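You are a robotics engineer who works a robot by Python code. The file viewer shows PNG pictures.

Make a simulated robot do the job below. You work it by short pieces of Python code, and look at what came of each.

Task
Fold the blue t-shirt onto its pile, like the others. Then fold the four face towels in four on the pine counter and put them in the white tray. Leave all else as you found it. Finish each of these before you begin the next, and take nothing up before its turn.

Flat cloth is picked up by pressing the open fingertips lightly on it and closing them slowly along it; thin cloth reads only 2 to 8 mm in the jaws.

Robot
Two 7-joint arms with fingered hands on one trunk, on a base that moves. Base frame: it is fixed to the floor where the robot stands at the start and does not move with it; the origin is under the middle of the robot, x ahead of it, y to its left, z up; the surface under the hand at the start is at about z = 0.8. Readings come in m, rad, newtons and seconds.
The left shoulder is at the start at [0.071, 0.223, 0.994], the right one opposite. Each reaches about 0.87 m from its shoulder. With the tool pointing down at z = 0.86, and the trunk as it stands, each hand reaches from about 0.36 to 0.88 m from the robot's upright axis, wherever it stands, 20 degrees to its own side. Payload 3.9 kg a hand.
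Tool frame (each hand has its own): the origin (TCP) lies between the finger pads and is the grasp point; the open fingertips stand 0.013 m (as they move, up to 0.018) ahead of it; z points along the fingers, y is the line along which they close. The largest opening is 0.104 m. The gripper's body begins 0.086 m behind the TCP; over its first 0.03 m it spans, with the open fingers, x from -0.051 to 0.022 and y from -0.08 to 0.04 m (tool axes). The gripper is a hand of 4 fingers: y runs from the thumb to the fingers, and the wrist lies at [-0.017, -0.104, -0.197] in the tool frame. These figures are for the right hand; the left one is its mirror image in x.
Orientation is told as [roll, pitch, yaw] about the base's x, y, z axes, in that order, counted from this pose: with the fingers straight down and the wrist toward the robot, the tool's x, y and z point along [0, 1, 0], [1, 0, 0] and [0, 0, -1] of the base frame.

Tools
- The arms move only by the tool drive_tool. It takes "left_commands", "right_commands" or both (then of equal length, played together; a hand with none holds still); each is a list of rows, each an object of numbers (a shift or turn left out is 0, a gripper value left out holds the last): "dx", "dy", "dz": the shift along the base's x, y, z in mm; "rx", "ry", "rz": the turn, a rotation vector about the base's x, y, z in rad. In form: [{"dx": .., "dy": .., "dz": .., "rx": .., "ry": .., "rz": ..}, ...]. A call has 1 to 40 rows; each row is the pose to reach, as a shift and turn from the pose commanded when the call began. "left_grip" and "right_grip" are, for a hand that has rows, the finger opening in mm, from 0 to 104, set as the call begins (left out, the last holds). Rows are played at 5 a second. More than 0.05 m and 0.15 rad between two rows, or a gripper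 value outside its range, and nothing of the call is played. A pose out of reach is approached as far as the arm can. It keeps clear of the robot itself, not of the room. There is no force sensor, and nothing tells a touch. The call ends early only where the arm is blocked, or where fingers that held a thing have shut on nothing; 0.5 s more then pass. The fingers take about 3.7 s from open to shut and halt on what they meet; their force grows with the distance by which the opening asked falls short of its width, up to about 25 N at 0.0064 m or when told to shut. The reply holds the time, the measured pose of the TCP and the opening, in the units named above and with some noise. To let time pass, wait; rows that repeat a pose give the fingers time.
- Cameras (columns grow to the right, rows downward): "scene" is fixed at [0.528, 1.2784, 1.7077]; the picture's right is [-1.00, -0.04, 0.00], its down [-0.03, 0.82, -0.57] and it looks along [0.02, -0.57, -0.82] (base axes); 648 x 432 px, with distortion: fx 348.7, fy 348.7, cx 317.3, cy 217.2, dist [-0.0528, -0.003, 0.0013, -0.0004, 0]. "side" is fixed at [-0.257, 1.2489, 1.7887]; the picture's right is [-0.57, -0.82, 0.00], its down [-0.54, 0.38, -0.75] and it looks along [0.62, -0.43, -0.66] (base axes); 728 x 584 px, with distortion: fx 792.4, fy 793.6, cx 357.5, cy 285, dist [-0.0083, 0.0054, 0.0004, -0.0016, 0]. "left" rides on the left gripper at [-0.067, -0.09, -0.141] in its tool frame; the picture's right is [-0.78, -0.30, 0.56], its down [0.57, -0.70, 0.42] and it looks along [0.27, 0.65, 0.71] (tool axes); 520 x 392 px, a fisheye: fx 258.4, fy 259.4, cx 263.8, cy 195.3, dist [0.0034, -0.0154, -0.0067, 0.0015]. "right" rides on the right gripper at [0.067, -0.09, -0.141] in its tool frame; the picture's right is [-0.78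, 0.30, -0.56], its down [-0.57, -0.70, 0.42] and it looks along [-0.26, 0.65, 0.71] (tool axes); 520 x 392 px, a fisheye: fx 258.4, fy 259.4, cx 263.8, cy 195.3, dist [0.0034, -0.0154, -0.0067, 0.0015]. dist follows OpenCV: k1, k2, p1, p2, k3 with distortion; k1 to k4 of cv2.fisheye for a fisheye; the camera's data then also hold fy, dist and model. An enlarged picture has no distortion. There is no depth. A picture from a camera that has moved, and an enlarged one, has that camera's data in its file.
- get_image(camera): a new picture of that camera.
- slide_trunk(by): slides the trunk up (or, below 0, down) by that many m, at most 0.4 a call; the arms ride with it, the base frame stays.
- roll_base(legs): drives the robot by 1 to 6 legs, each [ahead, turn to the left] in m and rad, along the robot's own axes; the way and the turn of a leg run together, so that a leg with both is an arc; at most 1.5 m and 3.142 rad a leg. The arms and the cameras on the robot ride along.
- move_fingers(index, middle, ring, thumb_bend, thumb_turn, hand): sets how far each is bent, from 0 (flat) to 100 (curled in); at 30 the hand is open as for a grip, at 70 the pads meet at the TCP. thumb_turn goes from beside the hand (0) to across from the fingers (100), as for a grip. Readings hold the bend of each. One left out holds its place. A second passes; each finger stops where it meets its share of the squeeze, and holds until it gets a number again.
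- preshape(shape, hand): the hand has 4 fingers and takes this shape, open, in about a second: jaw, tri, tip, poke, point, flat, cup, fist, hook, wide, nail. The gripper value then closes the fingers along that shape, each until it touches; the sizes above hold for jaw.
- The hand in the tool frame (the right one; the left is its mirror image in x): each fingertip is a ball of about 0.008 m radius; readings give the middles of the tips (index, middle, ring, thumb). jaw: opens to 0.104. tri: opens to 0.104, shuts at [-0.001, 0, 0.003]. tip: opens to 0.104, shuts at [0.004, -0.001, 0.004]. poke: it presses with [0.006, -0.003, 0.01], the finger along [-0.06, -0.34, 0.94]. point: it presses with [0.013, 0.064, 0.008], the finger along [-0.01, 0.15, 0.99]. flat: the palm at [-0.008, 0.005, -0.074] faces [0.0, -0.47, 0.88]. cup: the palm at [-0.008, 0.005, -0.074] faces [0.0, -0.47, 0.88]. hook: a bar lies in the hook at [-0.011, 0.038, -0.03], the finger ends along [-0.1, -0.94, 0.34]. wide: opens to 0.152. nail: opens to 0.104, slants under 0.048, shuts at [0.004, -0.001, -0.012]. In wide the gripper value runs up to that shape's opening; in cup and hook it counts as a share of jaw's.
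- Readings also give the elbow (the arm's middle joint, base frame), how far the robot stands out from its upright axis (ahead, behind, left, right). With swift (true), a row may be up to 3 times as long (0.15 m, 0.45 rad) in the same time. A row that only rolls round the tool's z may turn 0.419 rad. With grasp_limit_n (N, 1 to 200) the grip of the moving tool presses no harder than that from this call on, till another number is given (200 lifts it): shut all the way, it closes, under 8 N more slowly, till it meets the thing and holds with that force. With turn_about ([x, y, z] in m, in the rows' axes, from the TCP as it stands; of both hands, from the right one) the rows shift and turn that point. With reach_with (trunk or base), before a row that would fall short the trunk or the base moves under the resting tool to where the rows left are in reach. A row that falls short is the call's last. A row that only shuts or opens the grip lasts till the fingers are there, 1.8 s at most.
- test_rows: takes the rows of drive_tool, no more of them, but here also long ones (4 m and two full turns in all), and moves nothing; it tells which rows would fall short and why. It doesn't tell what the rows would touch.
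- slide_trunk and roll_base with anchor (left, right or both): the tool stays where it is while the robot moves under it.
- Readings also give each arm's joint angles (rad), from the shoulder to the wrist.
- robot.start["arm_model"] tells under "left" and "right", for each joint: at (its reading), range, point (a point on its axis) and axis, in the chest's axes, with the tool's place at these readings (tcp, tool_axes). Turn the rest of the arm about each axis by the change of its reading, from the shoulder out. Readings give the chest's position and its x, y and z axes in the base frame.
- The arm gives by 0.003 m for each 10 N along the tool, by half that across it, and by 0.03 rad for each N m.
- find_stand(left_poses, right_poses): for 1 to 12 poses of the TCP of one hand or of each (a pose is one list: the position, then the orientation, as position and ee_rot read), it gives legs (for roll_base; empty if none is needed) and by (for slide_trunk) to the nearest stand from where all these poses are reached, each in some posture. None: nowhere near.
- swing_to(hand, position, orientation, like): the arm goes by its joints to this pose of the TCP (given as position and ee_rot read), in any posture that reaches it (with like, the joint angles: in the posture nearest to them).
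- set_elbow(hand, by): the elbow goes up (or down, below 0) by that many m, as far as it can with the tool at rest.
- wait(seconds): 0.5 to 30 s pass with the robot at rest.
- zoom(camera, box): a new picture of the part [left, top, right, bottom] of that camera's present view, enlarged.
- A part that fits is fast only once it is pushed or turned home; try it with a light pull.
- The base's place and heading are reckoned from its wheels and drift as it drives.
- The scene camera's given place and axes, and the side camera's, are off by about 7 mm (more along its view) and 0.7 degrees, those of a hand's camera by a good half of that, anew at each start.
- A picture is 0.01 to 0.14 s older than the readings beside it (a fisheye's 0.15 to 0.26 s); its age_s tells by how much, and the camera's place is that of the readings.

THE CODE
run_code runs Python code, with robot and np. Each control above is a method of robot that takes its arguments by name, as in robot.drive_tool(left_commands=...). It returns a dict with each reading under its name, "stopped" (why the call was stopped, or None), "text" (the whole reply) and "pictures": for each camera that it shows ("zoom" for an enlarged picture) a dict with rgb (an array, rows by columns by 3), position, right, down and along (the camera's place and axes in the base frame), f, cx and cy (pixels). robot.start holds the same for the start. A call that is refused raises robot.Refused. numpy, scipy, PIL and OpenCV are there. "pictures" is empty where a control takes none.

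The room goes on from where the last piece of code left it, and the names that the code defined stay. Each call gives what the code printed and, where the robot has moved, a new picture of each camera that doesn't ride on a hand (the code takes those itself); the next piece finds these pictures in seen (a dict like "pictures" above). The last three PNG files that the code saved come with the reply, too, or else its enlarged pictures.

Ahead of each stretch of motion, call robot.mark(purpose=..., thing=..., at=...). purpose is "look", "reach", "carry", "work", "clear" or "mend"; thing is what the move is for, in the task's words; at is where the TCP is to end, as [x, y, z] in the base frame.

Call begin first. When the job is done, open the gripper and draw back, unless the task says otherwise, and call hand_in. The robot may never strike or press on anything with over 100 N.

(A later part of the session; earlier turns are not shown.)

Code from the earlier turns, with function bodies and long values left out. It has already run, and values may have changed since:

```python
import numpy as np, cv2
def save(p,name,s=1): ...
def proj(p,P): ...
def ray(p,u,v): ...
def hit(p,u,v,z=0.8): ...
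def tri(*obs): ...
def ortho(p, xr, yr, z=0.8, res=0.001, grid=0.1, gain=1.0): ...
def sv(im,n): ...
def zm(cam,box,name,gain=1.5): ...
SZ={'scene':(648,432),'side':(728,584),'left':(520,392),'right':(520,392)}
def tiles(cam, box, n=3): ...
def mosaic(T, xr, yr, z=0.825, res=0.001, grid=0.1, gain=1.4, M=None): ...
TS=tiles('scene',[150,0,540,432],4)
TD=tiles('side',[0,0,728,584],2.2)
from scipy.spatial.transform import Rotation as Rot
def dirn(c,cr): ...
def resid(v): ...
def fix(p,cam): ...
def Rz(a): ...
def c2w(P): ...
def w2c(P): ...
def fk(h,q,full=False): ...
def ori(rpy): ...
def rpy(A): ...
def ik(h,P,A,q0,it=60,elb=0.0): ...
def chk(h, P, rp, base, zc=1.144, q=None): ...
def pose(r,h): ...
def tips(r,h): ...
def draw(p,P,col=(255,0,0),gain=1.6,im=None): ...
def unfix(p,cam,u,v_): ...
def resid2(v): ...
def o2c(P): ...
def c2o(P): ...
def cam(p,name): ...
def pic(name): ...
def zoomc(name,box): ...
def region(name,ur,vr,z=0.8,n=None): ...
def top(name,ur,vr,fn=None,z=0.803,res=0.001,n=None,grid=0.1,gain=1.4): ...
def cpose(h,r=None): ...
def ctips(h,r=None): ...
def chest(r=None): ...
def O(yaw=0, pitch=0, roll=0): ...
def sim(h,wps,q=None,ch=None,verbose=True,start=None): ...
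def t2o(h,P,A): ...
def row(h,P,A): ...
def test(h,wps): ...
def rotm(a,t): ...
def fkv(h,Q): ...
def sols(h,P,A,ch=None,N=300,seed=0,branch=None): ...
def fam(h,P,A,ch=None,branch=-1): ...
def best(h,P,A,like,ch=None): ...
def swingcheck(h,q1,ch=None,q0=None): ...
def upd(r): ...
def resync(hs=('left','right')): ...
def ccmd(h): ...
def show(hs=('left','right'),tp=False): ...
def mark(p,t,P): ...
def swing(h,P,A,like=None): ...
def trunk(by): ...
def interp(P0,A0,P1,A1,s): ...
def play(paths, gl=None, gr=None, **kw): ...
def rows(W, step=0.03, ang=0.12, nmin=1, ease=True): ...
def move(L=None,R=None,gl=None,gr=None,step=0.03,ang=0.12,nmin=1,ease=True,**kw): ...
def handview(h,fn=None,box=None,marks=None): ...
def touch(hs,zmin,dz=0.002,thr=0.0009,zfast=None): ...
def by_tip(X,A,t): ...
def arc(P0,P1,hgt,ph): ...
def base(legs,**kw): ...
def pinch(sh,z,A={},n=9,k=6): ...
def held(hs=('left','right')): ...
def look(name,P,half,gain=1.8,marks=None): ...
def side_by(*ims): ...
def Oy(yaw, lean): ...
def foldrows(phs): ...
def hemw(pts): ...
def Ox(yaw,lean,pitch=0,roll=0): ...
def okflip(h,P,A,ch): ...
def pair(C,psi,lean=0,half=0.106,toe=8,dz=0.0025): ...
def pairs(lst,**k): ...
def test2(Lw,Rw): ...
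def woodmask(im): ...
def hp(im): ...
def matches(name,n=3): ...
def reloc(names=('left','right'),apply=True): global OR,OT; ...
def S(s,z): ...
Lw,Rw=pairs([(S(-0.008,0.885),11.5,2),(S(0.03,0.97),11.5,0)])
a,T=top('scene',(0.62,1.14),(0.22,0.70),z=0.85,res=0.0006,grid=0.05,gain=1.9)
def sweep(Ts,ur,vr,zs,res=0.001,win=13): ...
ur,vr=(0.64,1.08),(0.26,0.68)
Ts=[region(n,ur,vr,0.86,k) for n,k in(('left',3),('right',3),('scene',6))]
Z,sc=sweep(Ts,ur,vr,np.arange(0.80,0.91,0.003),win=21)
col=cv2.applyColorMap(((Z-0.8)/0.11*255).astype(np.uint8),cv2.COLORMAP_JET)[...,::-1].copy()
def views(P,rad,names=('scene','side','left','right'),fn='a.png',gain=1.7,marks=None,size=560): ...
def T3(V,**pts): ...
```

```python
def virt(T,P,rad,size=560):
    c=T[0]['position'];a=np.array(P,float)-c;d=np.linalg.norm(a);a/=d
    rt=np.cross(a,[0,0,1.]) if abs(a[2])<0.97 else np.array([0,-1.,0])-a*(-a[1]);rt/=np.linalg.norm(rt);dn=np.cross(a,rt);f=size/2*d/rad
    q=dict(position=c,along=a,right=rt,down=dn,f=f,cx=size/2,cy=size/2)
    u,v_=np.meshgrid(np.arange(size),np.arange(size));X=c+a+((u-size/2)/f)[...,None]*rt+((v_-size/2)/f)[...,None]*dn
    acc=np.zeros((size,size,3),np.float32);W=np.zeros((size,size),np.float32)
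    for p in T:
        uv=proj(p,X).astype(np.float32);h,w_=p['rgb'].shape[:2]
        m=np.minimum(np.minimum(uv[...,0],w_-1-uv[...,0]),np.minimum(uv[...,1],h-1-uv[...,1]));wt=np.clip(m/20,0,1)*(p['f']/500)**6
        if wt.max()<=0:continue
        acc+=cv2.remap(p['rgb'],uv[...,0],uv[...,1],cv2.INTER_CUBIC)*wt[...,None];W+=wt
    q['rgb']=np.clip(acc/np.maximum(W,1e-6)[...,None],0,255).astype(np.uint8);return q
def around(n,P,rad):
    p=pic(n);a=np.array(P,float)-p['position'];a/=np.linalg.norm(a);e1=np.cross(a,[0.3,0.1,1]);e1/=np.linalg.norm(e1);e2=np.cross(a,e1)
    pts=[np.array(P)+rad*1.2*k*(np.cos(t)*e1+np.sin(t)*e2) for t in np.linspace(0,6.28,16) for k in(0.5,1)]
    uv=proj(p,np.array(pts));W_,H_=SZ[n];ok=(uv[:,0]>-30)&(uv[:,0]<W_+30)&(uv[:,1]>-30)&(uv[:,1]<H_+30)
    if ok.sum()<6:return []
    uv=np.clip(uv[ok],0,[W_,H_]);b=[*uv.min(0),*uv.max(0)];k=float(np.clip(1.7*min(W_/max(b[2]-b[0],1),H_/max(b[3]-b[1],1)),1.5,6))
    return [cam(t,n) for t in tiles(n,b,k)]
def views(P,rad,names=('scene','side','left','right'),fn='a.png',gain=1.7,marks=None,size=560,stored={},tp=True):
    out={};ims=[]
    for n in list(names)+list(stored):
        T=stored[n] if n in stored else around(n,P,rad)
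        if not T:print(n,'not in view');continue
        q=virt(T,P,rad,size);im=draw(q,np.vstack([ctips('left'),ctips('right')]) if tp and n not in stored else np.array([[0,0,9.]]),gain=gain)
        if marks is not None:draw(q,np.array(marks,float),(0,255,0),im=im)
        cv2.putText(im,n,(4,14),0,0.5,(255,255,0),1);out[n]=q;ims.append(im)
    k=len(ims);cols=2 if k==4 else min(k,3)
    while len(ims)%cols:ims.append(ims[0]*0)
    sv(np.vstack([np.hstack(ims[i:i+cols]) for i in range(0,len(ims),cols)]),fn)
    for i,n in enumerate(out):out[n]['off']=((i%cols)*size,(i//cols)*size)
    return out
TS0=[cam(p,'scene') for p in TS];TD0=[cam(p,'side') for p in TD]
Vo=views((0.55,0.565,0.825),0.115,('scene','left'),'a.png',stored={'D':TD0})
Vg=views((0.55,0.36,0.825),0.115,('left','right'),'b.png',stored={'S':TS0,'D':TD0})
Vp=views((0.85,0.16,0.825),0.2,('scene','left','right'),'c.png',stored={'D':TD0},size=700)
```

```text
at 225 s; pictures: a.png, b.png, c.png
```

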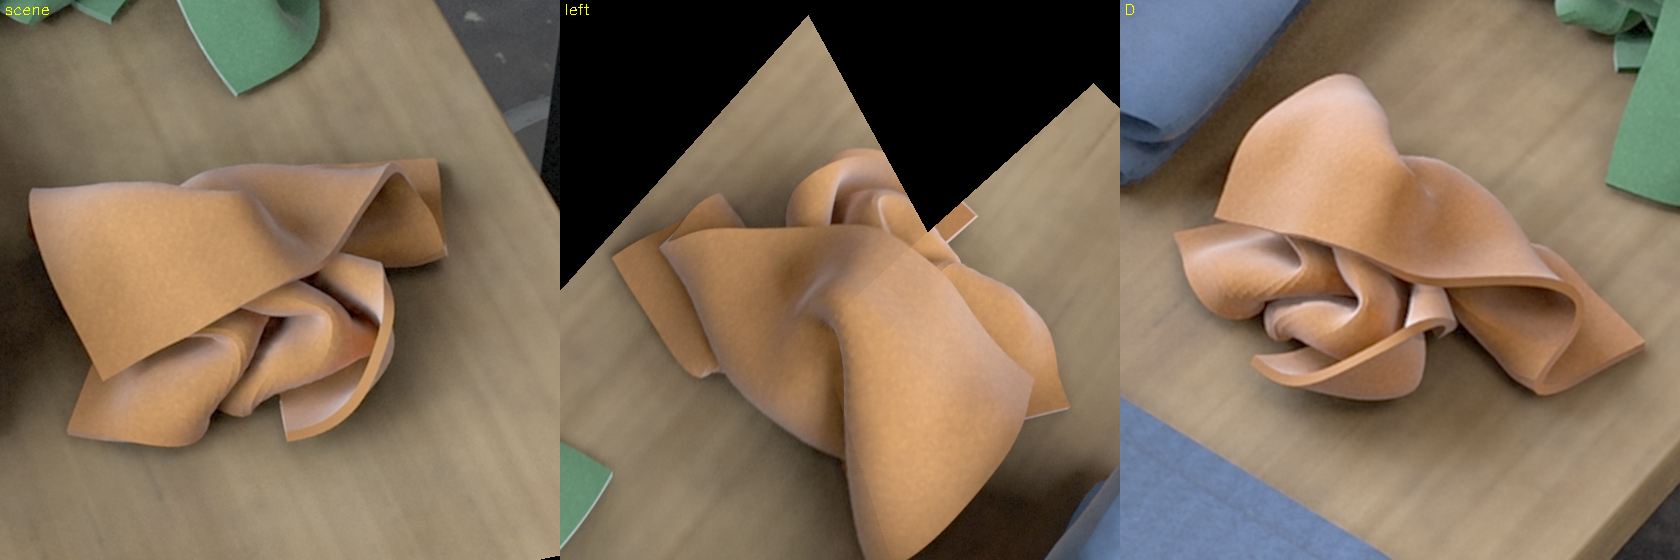

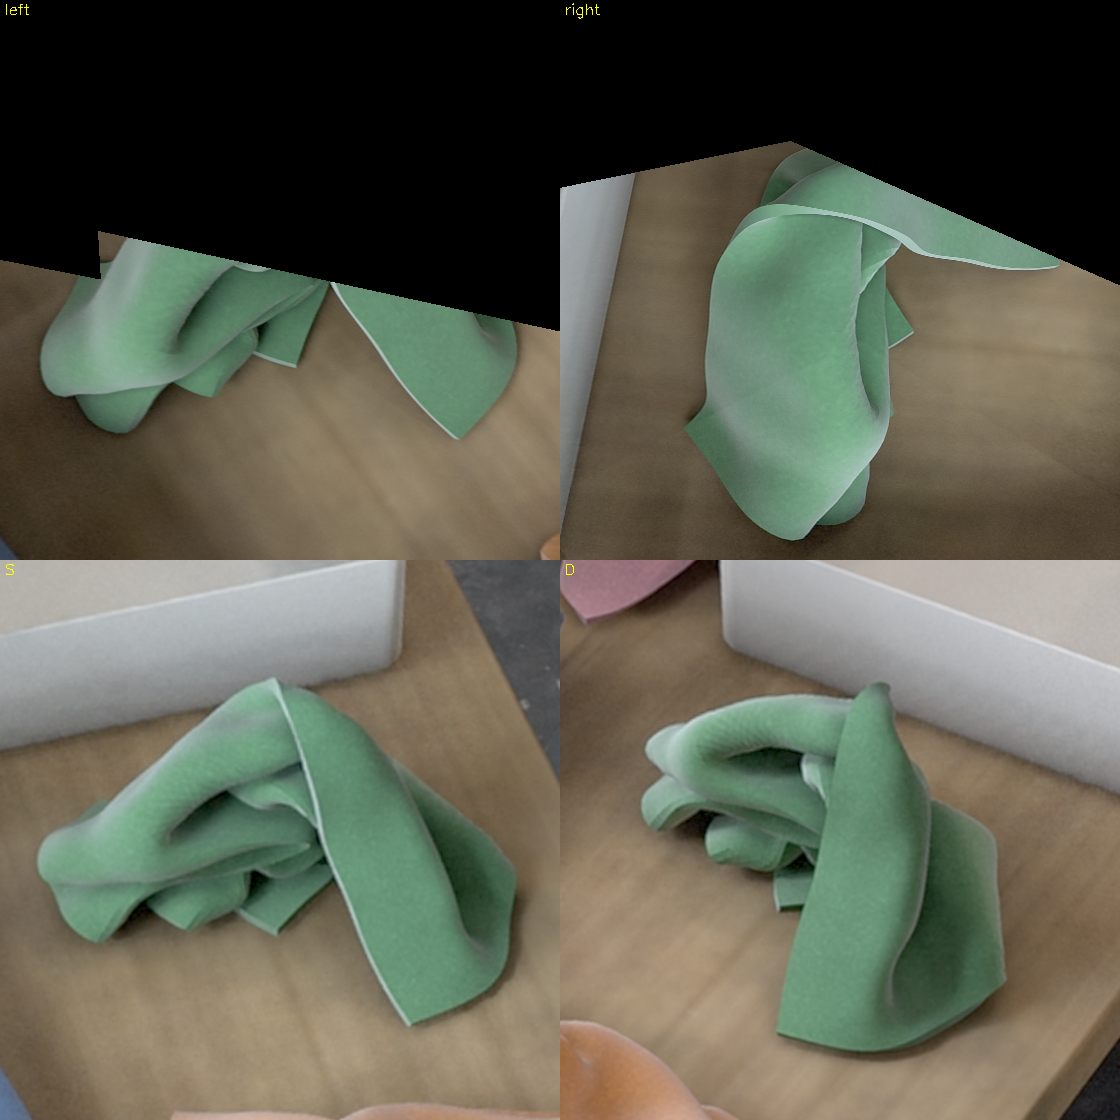

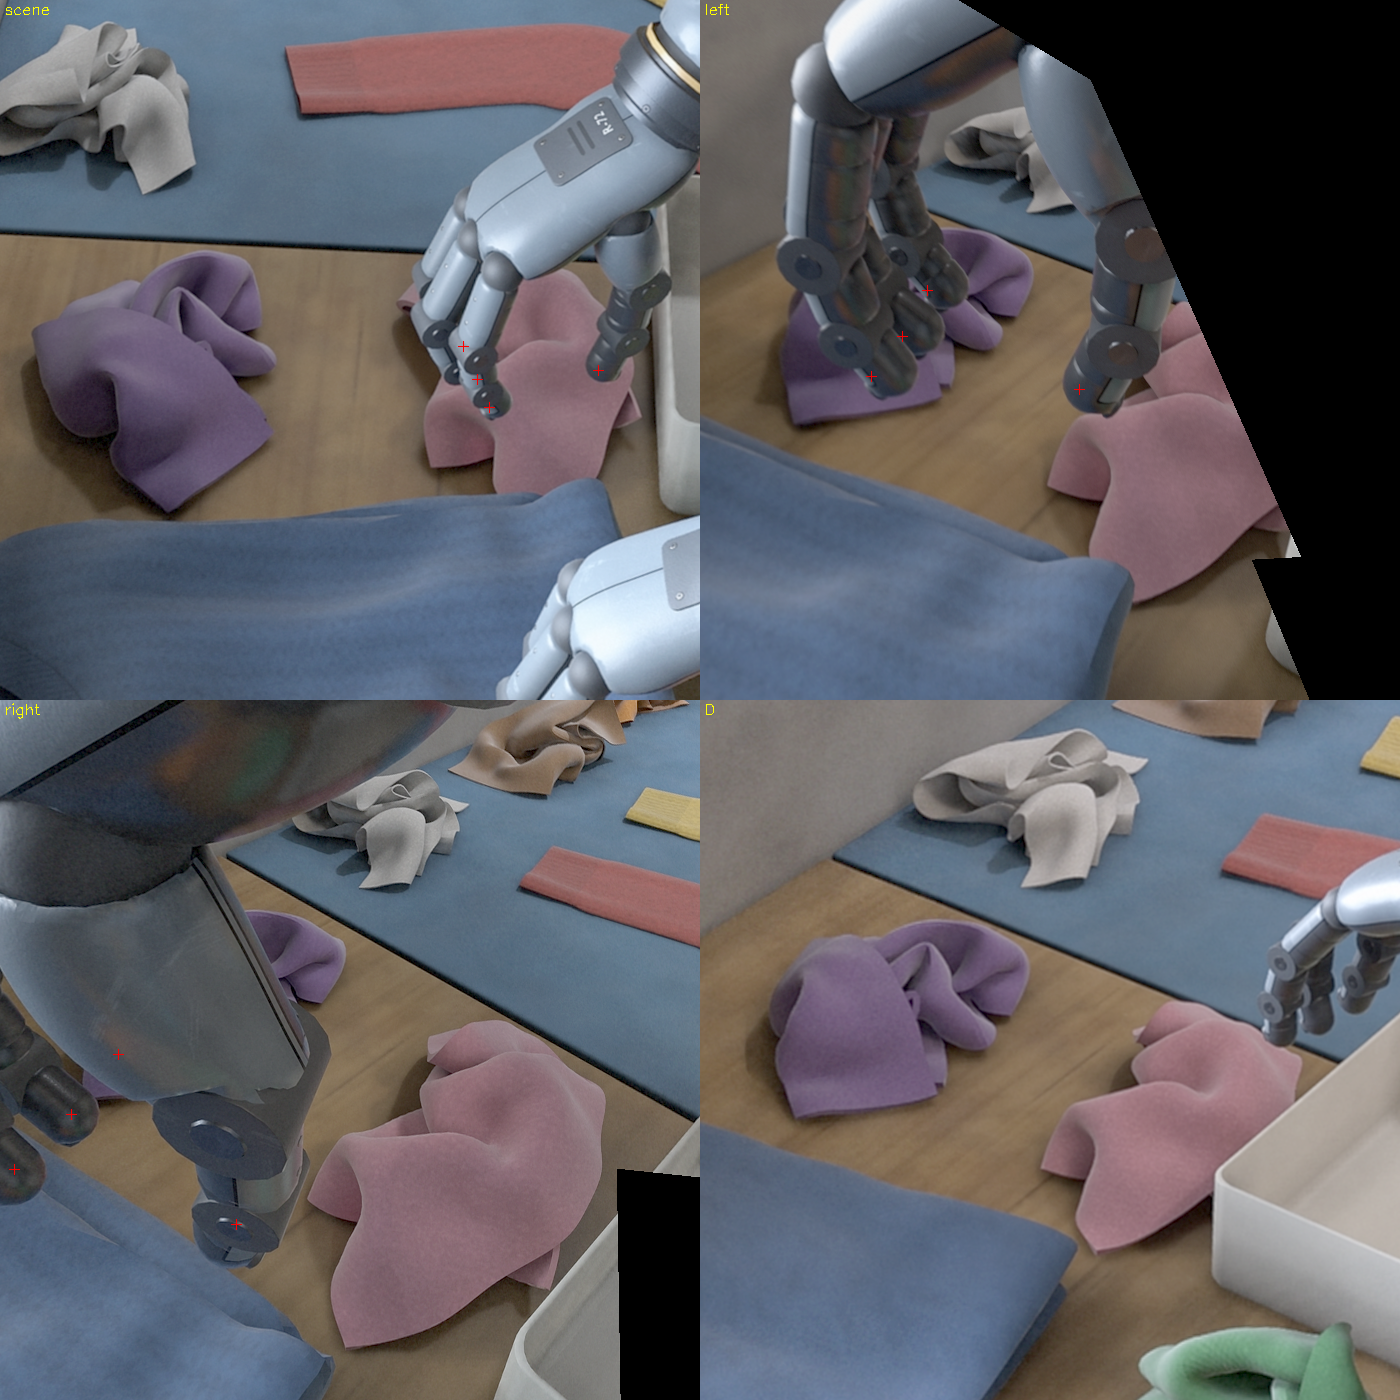

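```python
A_=T3(Vo,scene=(104,381),left=(1034,377),D=(1214,217))
m1=T3(Vo,scene=(322,268),D=(1402,278));m2=T3(Vo,scene=(393,165),D=(1572,288));m3=T3(Vo,scene=(445,255),D=(1543,393))
D_=T3(Vo,scene=(437,158),left=(612,256),D=(1644,345))
print('edge',sum(np.linalg.norm(a-b) for a,b in zip([A_,m1,m2,m3],[m1,m2,m3,D_])))
B_=T3(Vo,scene=(66,433),left=(1070,407),D=(1174,235));C_=T3(Vo,scene=(287,441),D=(1253,360));T3(Vo,scene=(32,190),D=(1345,74))
print('green')
T3(Vg,left=(458,438),right=(1060,266),S=(410,1024),D=(778,1035));T3(Vg,left=(296,366),right=(914,333),S=(277,933),D=(778,910));T3(Vg,S=(275,680),D=(884,683));print(hit(Vg['right'],685-560,428,0.81))
```

```text
[0.6345 0.5815 0.8223] res mm [1.2 0.8 0.8]
[0.5379 0.5798 0.8467] res mm [0.1 0.1]
[0.4862 0.5343 0.8347] res mm [0.7 0.7]
[0.4759 0.5676 0.8074] res mm [0.8 0.8]
[0.4581 0.5185 0.8054] res mm [1.  0.8 1. ]
edge 0.26595582657882494
[0.6538 0.5868 0.8034] res mm [1.  0.6 0.6]
[0.5749 0.6317 0.8171] res mm [1.1 1.1]
[0.6319 0.4958 0.8425] res mm [0.4 0.4]
green
[0.525  0.4527 0.8056] res mm [2.4 3.3 0.8 1.2]
[0.562  0.3914 0.8056] res mm [2.3 3.  1.1 0.9]
[0.5445 0.3349 0.8925] res mm [0.5 0.5]
[0.6147 0.3036 0.81  ]
at 225 s; pictures: none, as the robot has not moved
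```

```python
def epi(V,n1,p1,n2,curve):
    # point of a polyline in view n2 that best matches p1 of view n1
    best=None;c=np.array(curve,float)
    for a,b in zip(c[:-1],c[1:]):
        for s in np.linspace(0,1,25):
            p=a+(b-a)*s;X,e=tri((V[n1],p1[0]-V[n1]['off'][0],p1[1]-V[n1]['off'][1]),(V[n2],p[0]-V[n2]['off'][0],p[1]-V[n2]['off'][1]))
            if best is None or e[0]<best[0]:best=(e[0],X,p)
    print(p1,np.round(best[1],4),'res %.1f'%(best[0]*1000),np.round(best[2]));return best[1]
cv_=[(1253,360),(1275,378),(1300,384),(1350,368),(1400,340),(1440,320),(1455,325)]
for p in[(315,434),(345,412),(370,378),(381,340),(383,290)]:epi(Vo,'scene',p,'D',cv_)
T3(Vo,scene=(281,399),D=(1288,350))
Vc=views((0.555,0.62,0.82),0.06,('scene','side'),'a.png',stored={'D':TD0})
```

```text
(315, 434) [0.5629 0.6322 0.8152] res 0.8 [1275.  378.]
(345, 412) [0.5496 0.6317 0.8214] res 0.0 [1300.  384.]
(370, 378) [0.537  0.6271 0.8321] res 0.1 [1331.  374.]
(381, 340) [0.5273 0.6154 0.8378] res 0.1 [1369.  358.]
(383, 290) [0.5183 0.5967 0.8424] res 0.1 [1415.  332.]
[0.5693 0.6136 0.8139] res mm [1.4 1.4]
at 225 s; pictures: a.png
```

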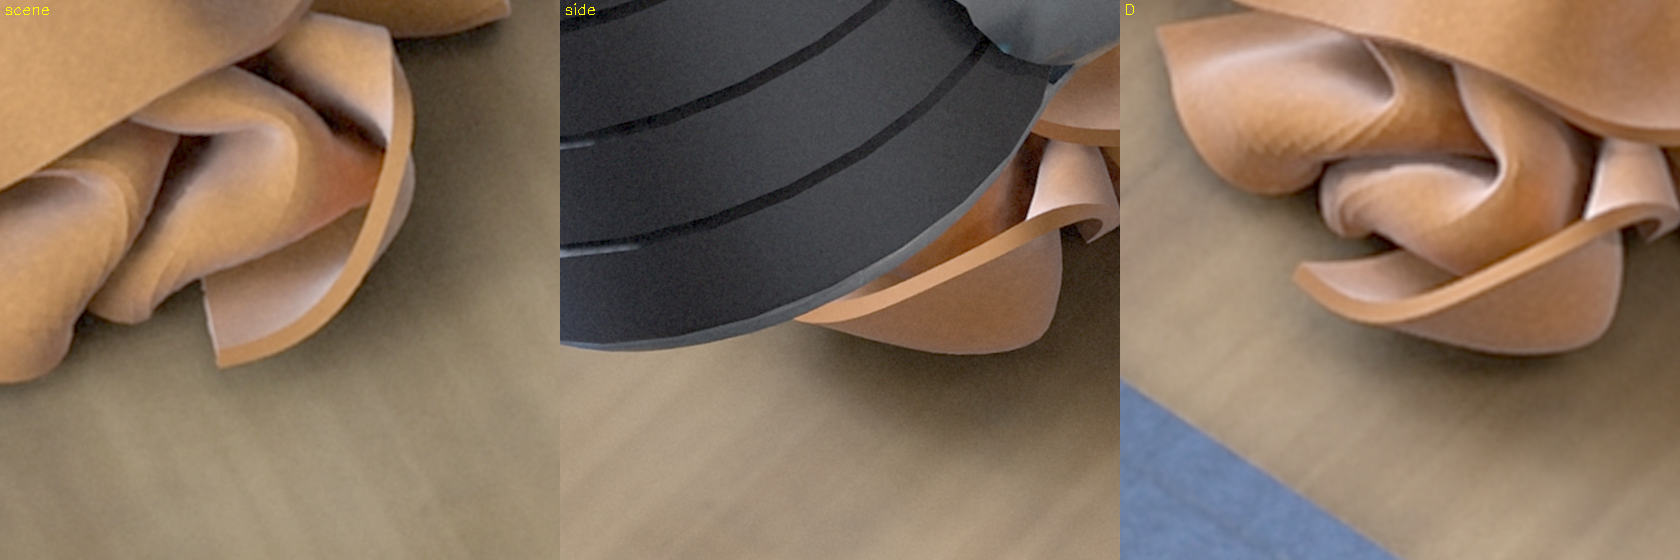

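```python
show()
im,T=top('scene',(0.3,1.15),(0.0,1.15),'a.png',z=0.805)
p=pic('side'); sv(p['rgb'],'b.png')
p=pic('scene'); sv(p['rgb'],'c.png')
```

```text
left t 225.2 [0.7069 0.5428 0.9682] err mm [ 0.6 -0.1  0.7] rot [-0.     0.005 -0.001] gap 0.0399 [55.0, 55.0, 54.0, 55.0, 100.0] q [0.838, 1.227, -1.21, 2.419, 0.527, -1.248, 1.386]
right t 225.2 [0.7481 0.3348 0.9722] err mm [-0.4 -0.3 -0.3] rot [-0.002  0.005 -0.   ] gap 0.0412 [55.0, 54.0, 54.0, 54.0, 100.0] q [1.812, 1.211, -1.915, 2.178, -2.168, 0.888, -1.648]
at 225 s; pictures: a.png, b.png, c.png
```

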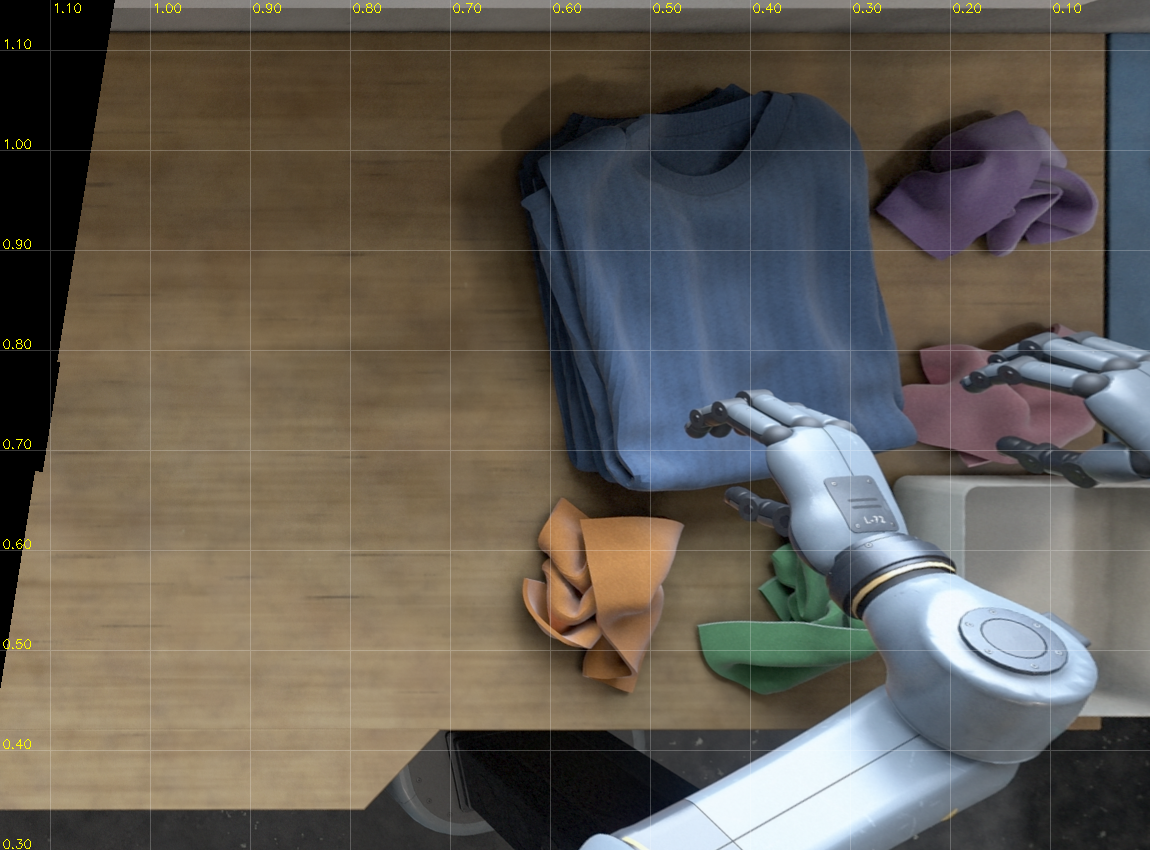

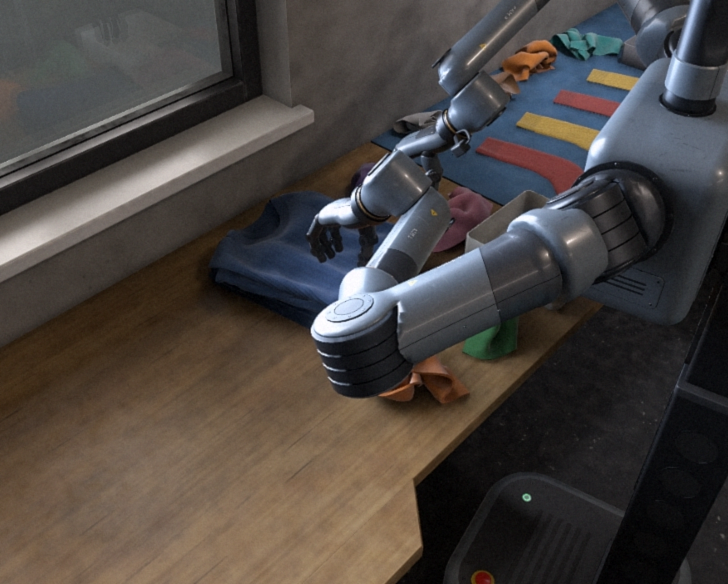

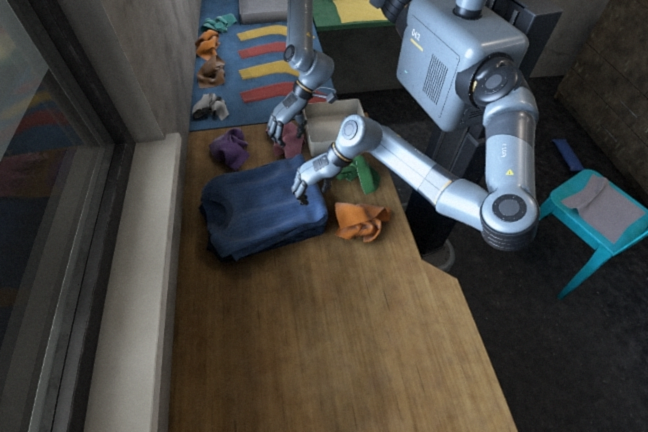

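```python
V=views((0.56,0.56,0.815),0.13,names=('scene','side','left'),fn='a.png',stored={'D':TD0},size=600)
V2=views((0.54,0.37,0.825),0.13,names=('scene','side'),fn='b.png',stored={'S':TS0,'D':TD0},size=600)
V3=views((0.85,0.17,0.825),0.22,names=('scene','right'),fn='c.png',stored={'S':TS0,'D':TD0},size=600)
```

```text
at 225 s; pictures: a.png, b.png, c.png
```

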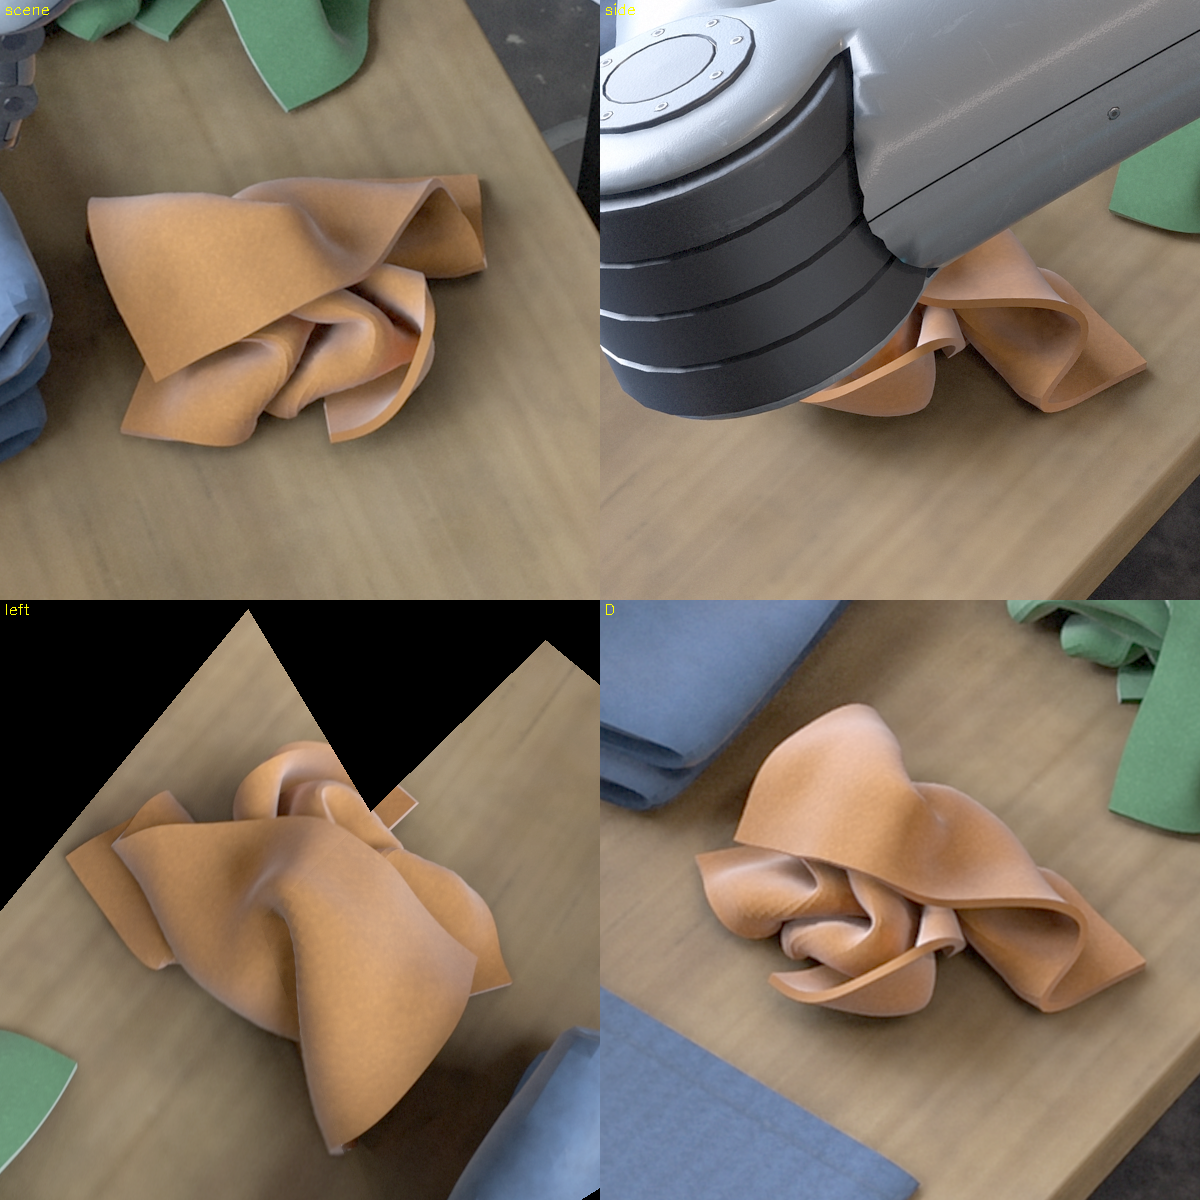

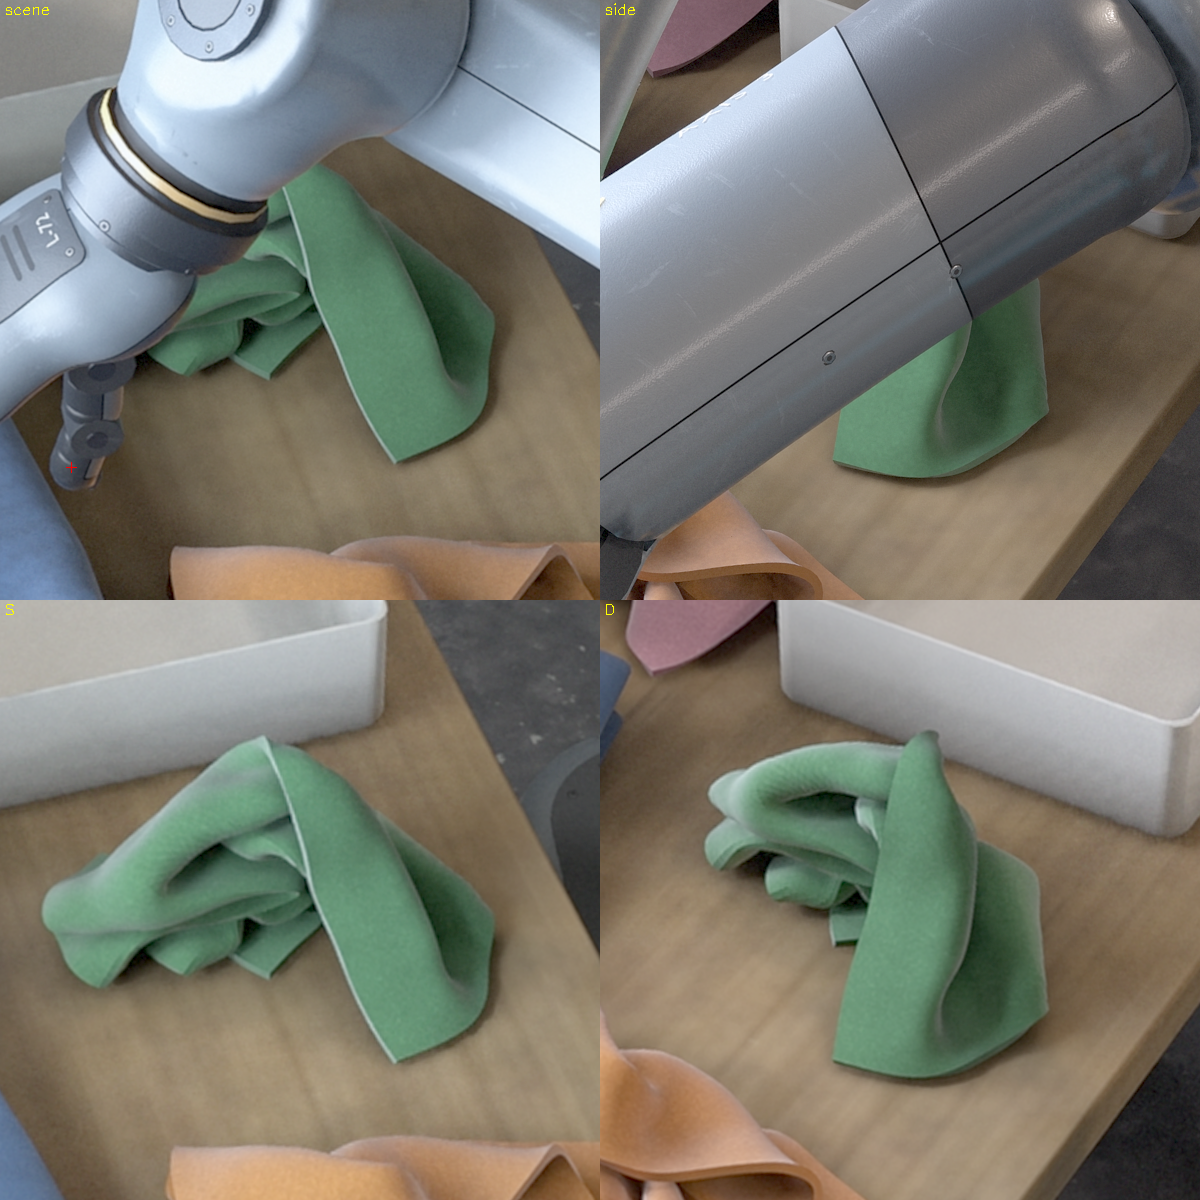

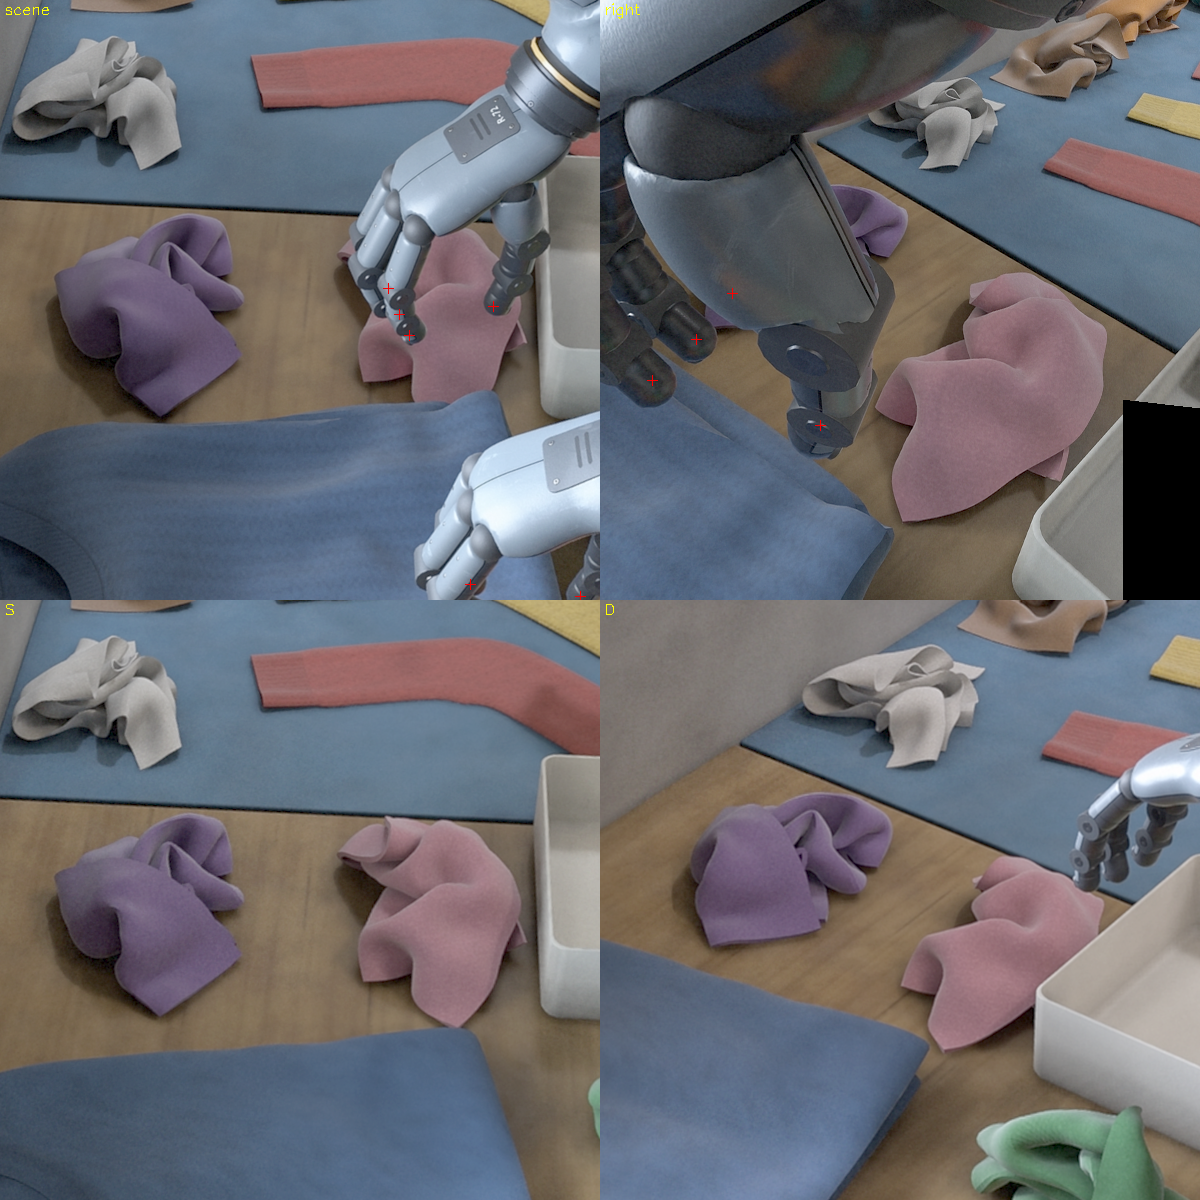

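```python
def HS(h,az=0,el=0):
    # handshake pose: tool z horizontal, index side up; az=0 -> points straight inward (right: +V, left: -V); az>0 turns it toward the wall
    s=1 if h=='right' else -1
    return Rz(-s*np.radians(az))@Rot.from_rotvec([s*np.radians(90-el),0,0]).as_matrix()@O(0)
print(HS('right').round(2),HS('left').round(2))
def chk(ch,lst):
    for nm,h,P,A in lst:
        Q,E,mg=sols(h,P,A,ch,N=150,branch=-1)
        s=1 if h=='left' else -1
        sh=ch[0]+ch[1]@[0.071,s*0.223,0];wr=np.array(P)+A@[s*0.017,-0.104,-0.197]
        if len(Q):
            i=np.argmax(np.minimum(mg,0.35)+0.05*E[:,2]);print('%-14s d %.2f n %3d mg %.2f'%(nm,np.linalg.norm(wr-sh),len(Q),mg[i]),np.round(Q[i],2),'elb',np.round(E[i],2))
        else:print('%-14s d %.2f NONE'%(nm,np.linalg.norm(wr-sh)))
LST=[('orangeC','left',(0.56,0.625,0.82),O(-90)),('hangL','left',(0.62,0.85,1.25),O(0)),('hangR','right',(0.62,0.78,1.25),O(0)),
('airR','right',(0.62,0.80,0.98),HS('right')),('airR40','right',(0.62,0.80,0.98),HS('right',40)),('airL','left',(0.62,0.85,0.98),HS('left')),('airL40','left',(0.62,0.85,0.98),HS('left',40)),
('upL','left',(0.58,0.97,1.12),O(0)),('upR','right',(0.58,0.71,1.12),O(0)),('farL','left',(0.76,0.97,0.92),Oy(0,15)),('farR','right',(0.76,0.71,0.92),Oy(0,15)),
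('endL','left',(0.58,0.97,0.82),Oy(0,-25)),('endR','right',(0.58,0.71,0.82),Oy(0,-25)),
('f2a','left',(0.65,0.97,0.815),Oy(-90,0)),('f2b','left',(0.65,0.70,0.83),Oy(-90,40)),('spine','right',(0.65,0.83,0.815),Oy(90,10)),
('tray','right',(0.6,0.15,0.83),O(0)),('tray90','right',(0.566,0.18,0.83),O(90)),('purple0','right',(0.93,0.25,0.815),O(0)),('purple45','right',(0.93,0.25,0.815),O(45)),('purple-45','right',(0.93,0.25,0.815),O(-45)),('pink','right',(0.74,0.24,0.815),O(30)),('green','right',(0.51,0.43,0.815),O(0)),('green90','right',(0.51,0.43,0.815),O(90))]
for c in [(0.2,0.70,1.24),(0.2,0.70,1.15)]:
    print(c);chk((np.array(c),np.eye(3)),LST)
z=zoomc('side',[330,330,728,584]);sv(draw(z,np.array([[0,0,9.]]),gain=3),'a.png')
```

```text
[[ 0.  1.  0.]
 [ 0.  0.  1.]
 [ 1.  0. -0.]] [[ 0.  1.  0.]
 [ 0.  0. -1.]
 [-1.  0. -0.]]
(0.2, 0.7, 1.24)
orangeC        d 0.43 n  42 mg 0.36 [ 1.83  0.37 -2.19  1.78 -2.5  -0.   -2.04] elb [0.57 0.89 1.32]
hangL          d 0.33 n  18 mg 0.08 [-1.02  2.12  1.7   2.43  1.67 -1.39  1.29] elb [0.34 1.16 1.38]
hangR          d 0.43 n  21 mg 0.34 [ 2.35  0.87 -1.51  2.18  1.71 -1.38  1.8 ] elb [0.47 0.42 1.49]
airR           d 0.39 n  51 mg 0.39 [ 1.32  0.73 -2.17  1.85 -1.22 -1.08 -2.08] elb [0.55 0.36 1.2 ]
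airR40         d 0.39 n  34 mg 0.35 [-0.58 -0.05 -0.71  1.86 -2.4  -0.3  -2.64] elb [0.13 0.52 0.99]
airL           d 0.39 n  52 mg 0.46 [ 1.17  1.45 -2.11  1.86 -2.03 -1.01 -1.45] elb [0.41 1.18 1.26]
airL40         d 0.31 n  38 mg 0.37 [ 0.96  1.3  -2.17  2.14 -1.22 -1.46 -2.24] elb [0.42 1.17 1.21]
upL            d 0.23 n   6 mg 0.00 [ 2.84 -0.39  2.57  2.47 -1.43 -1.1  -1.42] elb [0.37 0.68 1.44]
upR            d 0.31 NONE
farL           d 0.46 n  55 mg 0.53 [ 1.58  1.36 -2.02  1.98  1.16 -0.72  1.16] elb [0.46 1.15 1.32]
farR           d 0.50 n  49 mg 0.67 [ 1.67  0.67 -1.89  1.79  1.19 -0.95  1.65] elb [0.57 0.42 1.3 ]
endL           d 0.32 n  55 mg 0.37 [ 0.61  1.51 -1.92  2.14 -0.97 -1.1   2.45] elb [0.35 1.2  1.21]
endR           d 0.38 n  49 mg 0.36 [ 0.64  0.57 -1.82  1.97 -0.54 -1.65  1.98] elb [0.45 0.36 1.04]
f2a            d 0.48 n  37 mg 0.39 [ 1.29  1.35 -1.88  1.78  2.47 -0.64 -1.6 ] elb [0.45 1.16 1.27]
f2b            d 0.52 n  43 mg 0.35 [ 1.89  0.23 -2.21  1.68  1.9  -0.66 -0.05] elb [0.57 0.85 1.32]
spine          d 0.53 n  54 mg 0.36 [ 1.87  0.12 -2.21  1.56  2.26 -0.16 -0.35] elb [0.56 0.58 1.31]
tray           d 0.46 n  51 mg 0.53 [-0.63  1.69 -0.31  1.76  0.44 -0.    1.14] elb [0.25 0.19 1.26]
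tray90         d 0.55 n  35 mg 0.38 [ 0.47  1.62 -1.09  1.39  2.49 -1.19 -2.07] elb [0.34 0.19 1.25]
purple0        d 0.65 n  48 mg 0.48 [ 1.18  0.75 -1.84  0.52  2.3  -0.42 -0.25] elb [0.54 0.35 1.17]
purple45       d 0.71 NONE
purple-45      d 0.64 n  59 mg 0.38 [ 1.28  0.74 -2.19  0.79  1.36 -0.56  1.6 ] elb [0.55 0.36 1.19]
pink           d 0.54 n  65 mg 0.44 [ 1.    1.47 -1.63  1.47  2.42 -0.36 -0.95] elb [0.4  0.21 1.25]
green          d 0.27 n  59 mg 0.25 [ 2.71  2.27  2.29  2.26 -0.52 -0.71  1.8 ] elb [0.24 0.2  1.23]
green90        d 0.37 n  33 mg 0.29 [ 1.47  1.62 -2.28  2.23  2.33 -0.39 -1.61] elb [0.38 0.21 1.31]
(0.2, 0.7, 1.15)
orangeC        d 0.39 n  49 mg 0.35 [ 2.14  0.44 -2.21  1.94 -2.43 -0.09 -1.91] elb [0.54 0.89 1.32]
hangL          d 0.39 n  43 mg 0.31 [-0.18  2.26  1.08  2.19  2.03 -1.38  1.12] elb [0.3  1.13 1.35]
hangR          d 0.48 n  21 mg 0.36 [ 2.61  0.88 -1.6   1.97  1.97 -1.37  1.57] elb [0.41 0.43 1.44]
airR           d 0.33 n  57 mg 0.40 [ 1.53  0.88 -2.17  2.1  -1.09 -1.02 -2.13] elb [0.54 0.34 1.18]
airR40         d 0.34 n  49 mg 0.20 [ 1.11  0.52 -1.89  2.14 -0.65 -1.8  -2.78] elb [0.54 0.41 1.04]
airL           d 0.33 n  52 mg 0.41 [ 1.29  1.75 -1.99  2.11 -2.15 -0.81 -1.26] elb [0.35 1.2  1.22]
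airL40         d 0.24 n  31 mg 0.15 [-0.68  0.71 -0.24  2.36 -1.59 -0.24 -2.69] elb [0.11 1.09 0.97]
upL            d 0.27 NONE
upR            d 0.34 n  21 mg 0.02 [ 1.53  0.83 -0.86  2.49  1.36 -1.97  1.85] elb [0.55 0.36 1.21]
farL           d 0.44 n  59 mg 0.46 [ 1.86  1.45 -2.09  2.06  1.4  -0.83  1.01] elb [0.43 1.15 1.28]
farR           d 0.49 n  47 mg 0.57 [ 1.99  0.71 -1.99  1.87  1.5  -0.9   1.57] elb [0.55 0.43 1.3 ]
endL           d 0.24 n  36 mg 0.19 [ 2.7   2.12  2.37  2.3  -1.   -0.87  2.27] elb [0.26 1.2  1.18]
endR           d 0.32 n  53 mg 0.42 [-0.5   0.09 -1.01  2.1  -1.17 -0.97  0.98] elb [0.14 0.48 0.89]
f2a            d 0.45 n  37 mg 0.38 [ 1.59  1.52 -2.02  1.95  2.48 -0.73 -1.49] elb [0.42 1.17 1.24]
f2b            d 0.49 n  37 mg 0.37 [ 2.15  0.3  -2.2   1.8   2.19 -0.68 -0.2 ] elb [0.54 0.85 1.31]
spine          d 0.50 n  51 mg 0.45 [ 2.05  0.28 -2.11  1.71  2.35 -0.26 -0.37] elb [0.55 0.55 1.28]
tray           d 0.43 n  66 mg 0.35 [ 0.    2.17 -0.79  1.98  2.51 -0.07 -0.53] elb [0.29 0.23 1.3 ]
tray90         d 0.52 n  37 mg 0.39 [ 0.02  1.77 -0.47  1.54  2.48 -1.31 -1.93] elb [0.3  0.19 1.2 ]
purple0        d 0.62 n  61 mg 0.38 [ 1.5   0.96 -2.19  0.94  2.33 -0.34 -0.03] elb [0.53 0.32 1.18]
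purple45       d 0.69 NONE
purple-45      d 0.61 n  59 mg 0.41 [ 1.48  0.95 -2.15  1.1   1.29 -0.69  1.61] elb [0.53 0.32 1.18]
pink           d 0.51 n  49 mg 0.39 [ 1.51  1.62 -2.06  1.63  2.47 -0.41 -0.88] elb [0.39 0.22 1.23]
green          d 0.20 NONE
green90        d 0.33 n  41 mg 0.16 [-0.95  1.89  0.46  2.35  2.23 -0.68 -1.35] elb [0.28 0.2  1.23]
at 225 s; pictures: a.png
```

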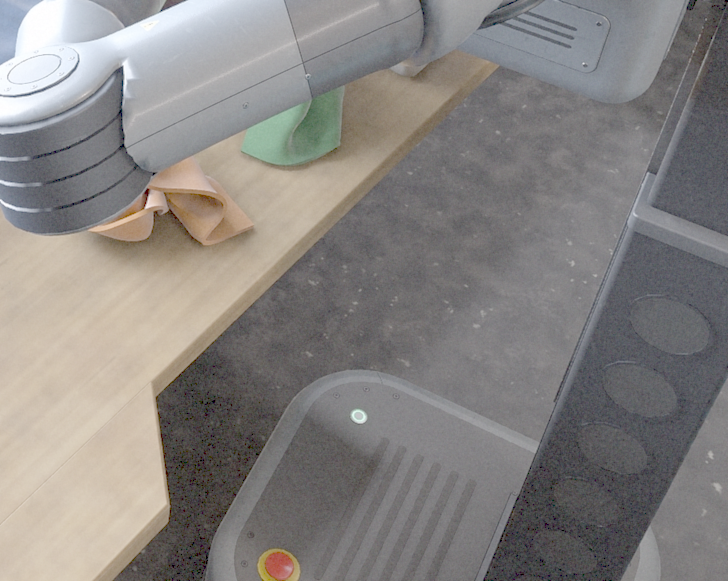

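```python
def marg(ch,h,P,A,N=60):
    Q,E,mg=sols(h,P,A,ch,N=N,branch=-1)
    m=(Q[:,2]<-0.7)&(Q[:,0]>-0.2)&(E[:,2]>1.0) if len(Q) else []
    return mg[m].max() if len(Q) and m.any() else -1
def lst(u0,vc):
    a,b=vc+0.13,vc-0.13
    return [('orC','left',(0.56,0.625,0.82),O(-90)),('hangL','left',(u0+0.03,vc+0.03,1.24),Oy(0,-10)),('hangR','right',(u0+0.03,vc-0.06,1.24),Oy(0,-10)),
('airR','right',(u0,vc-0.03,0.98),HS('right')),('airL','left',(u0,vc,0.98),HS('left')),
('upL','left',(u0,a,1.11),Oy(0,-10)),('upR','right',(u0,b,1.11),Oy(0,-10)),('farL','left',(u0+0.18,a,0.92),Oy(0,15)),('farR','right',(u0+0.18,b,0.92),Oy(0,15)),
('endL','left',(u0,a,0.82),Oy(0,-25)),('endR','right',(u0,b,0.82),Oy(0,-25)),
('f2a','left',(u0+0.07,a,0.815),Oy(-90,0)),('f2b','left',(u0+0.07,b,0.83),Oy(-90,40)),('spine','right',(u0+0.07,vc,0.815),Oy(90,10)),
('tray','right',(0.6,0.15,0.83),O(0)),('pur0','right',(0.93,0.25,0.815),O(0)),('pur45','right',(0.93,0.25,0.815),O(45)),('pink','right',(0.74,0.24,0.815),O(30)),('gr0','right',(0.51,0.43,0.815),O(0)),('gr90','right',(0.51,0.43,0.815),O(90))]
import time;t0=time.time()
L_=lst(0.66,0.85);print(' '*26,' '.join('%5s'%x[0] for x in L_))
for c in [(0.2,0.70,0,1.24),(0.2,0.70,0,1.15),(0.2,0.70,12,1.2),(0.15,0.70,12,1.2),(0.15,0.66,12,1.2),(0.15,0.66,0,1.2),(0.15,0.66,12,1.1),(0.12,0.66,12,1.2),(0.17,0.62,20,1.2)]:
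    ch=(np.array([c[0],c[1],c[3]]),Rz(np.radians(c[2])))
    print('%-26s'%str(c),' '.join('%5.2f'%marg(ch,*x[1:]) for x in L_))
print(time.time()-t0)
```

```text
orC hangL hangR  airR  airL   upL   upR  farL  farR  endL  endR   f2a   f2b spine  tray  pur0 pur45  pink   gr0  gr90
(0.2, 0.7, 0, 1.24)         0.46 -1.00  0.38  0.79  0.42 -1.00  0.12  0.90  0.92  0.53  0.56  0.86  0.74  0.61  0.09  0.59 -1.00  0.99  0.14  0.25
(0.2, 0.7, 0, 1.15)         0.34  0.16  0.27  0.55  0.51 -1.00  0.14  0.82  0.81  0.25  0.35  0.67  0.75  0.74  0.30  0.97 -1.00  0.78 -1.00  0.07
(0.2, 0.7, 12, 1.2)         0.52  0.23  0.29  0.53  0.38 -1.00 -1.00  0.87  0.81  0.48  0.39  0.73  0.52  0.92  0.44  1.10 -1.00  0.15  0.01  0.14
(0.15, 0.7, 12, 1.2)        0.68  0.41  0.35  0.68  0.47  0.16  0.09  0.93  0.91  0.60  0.49  0.69  0.31  0.93  0.32  0.56 -1.00  0.31  0.06  0.25
(0.15, 0.66, 12, 1.2)       0.60  0.40  0.29  0.66  0.51  0.19  0.17  0.94  0.89  0.65  0.45  0.64  0.48  0.80  0.32  0.84 -1.00  0.47  0.01  0.15
(0.15, 0.66, 0, 1.2)        0.44  0.21  0.35  0.86  0.55  0.05  0.32  0.99  0.68  0.56  0.56  0.67  0.74  0.30  0.71 -1.00 -1.00  0.87  0.04  0.23
(0.15, 0.66, 12, 1.1)       0.46  0.60  0.16  0.49  0.39  0.27  0.23  0.92  0.72  0.40  0.29  0.62  0.62  0.93  0.19  1.07 -1.00  0.62 -1.00  0.05
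(0.12, 0.66, 12, 1.2)       0.72  0.51  0.33  0.83  0.54  0.30  0.24  0.51  0.92  0.73  0.52 -1.00 -1.00  0.70  0.13 -1.00 -1.00  0.45  0.04  0.24
(0.17, 0.62, 20, 1.2)       0.60  0.45  0.19  0.56  0.48  0.27  0.07  0.73  0.88  0.74  0.31  0.33  0.41  0.92  0.36  1.13  0.48  0.27 -1.00  0.01
5.716157913208008
at 225 s; pictures: none, as the robot has not moved
```

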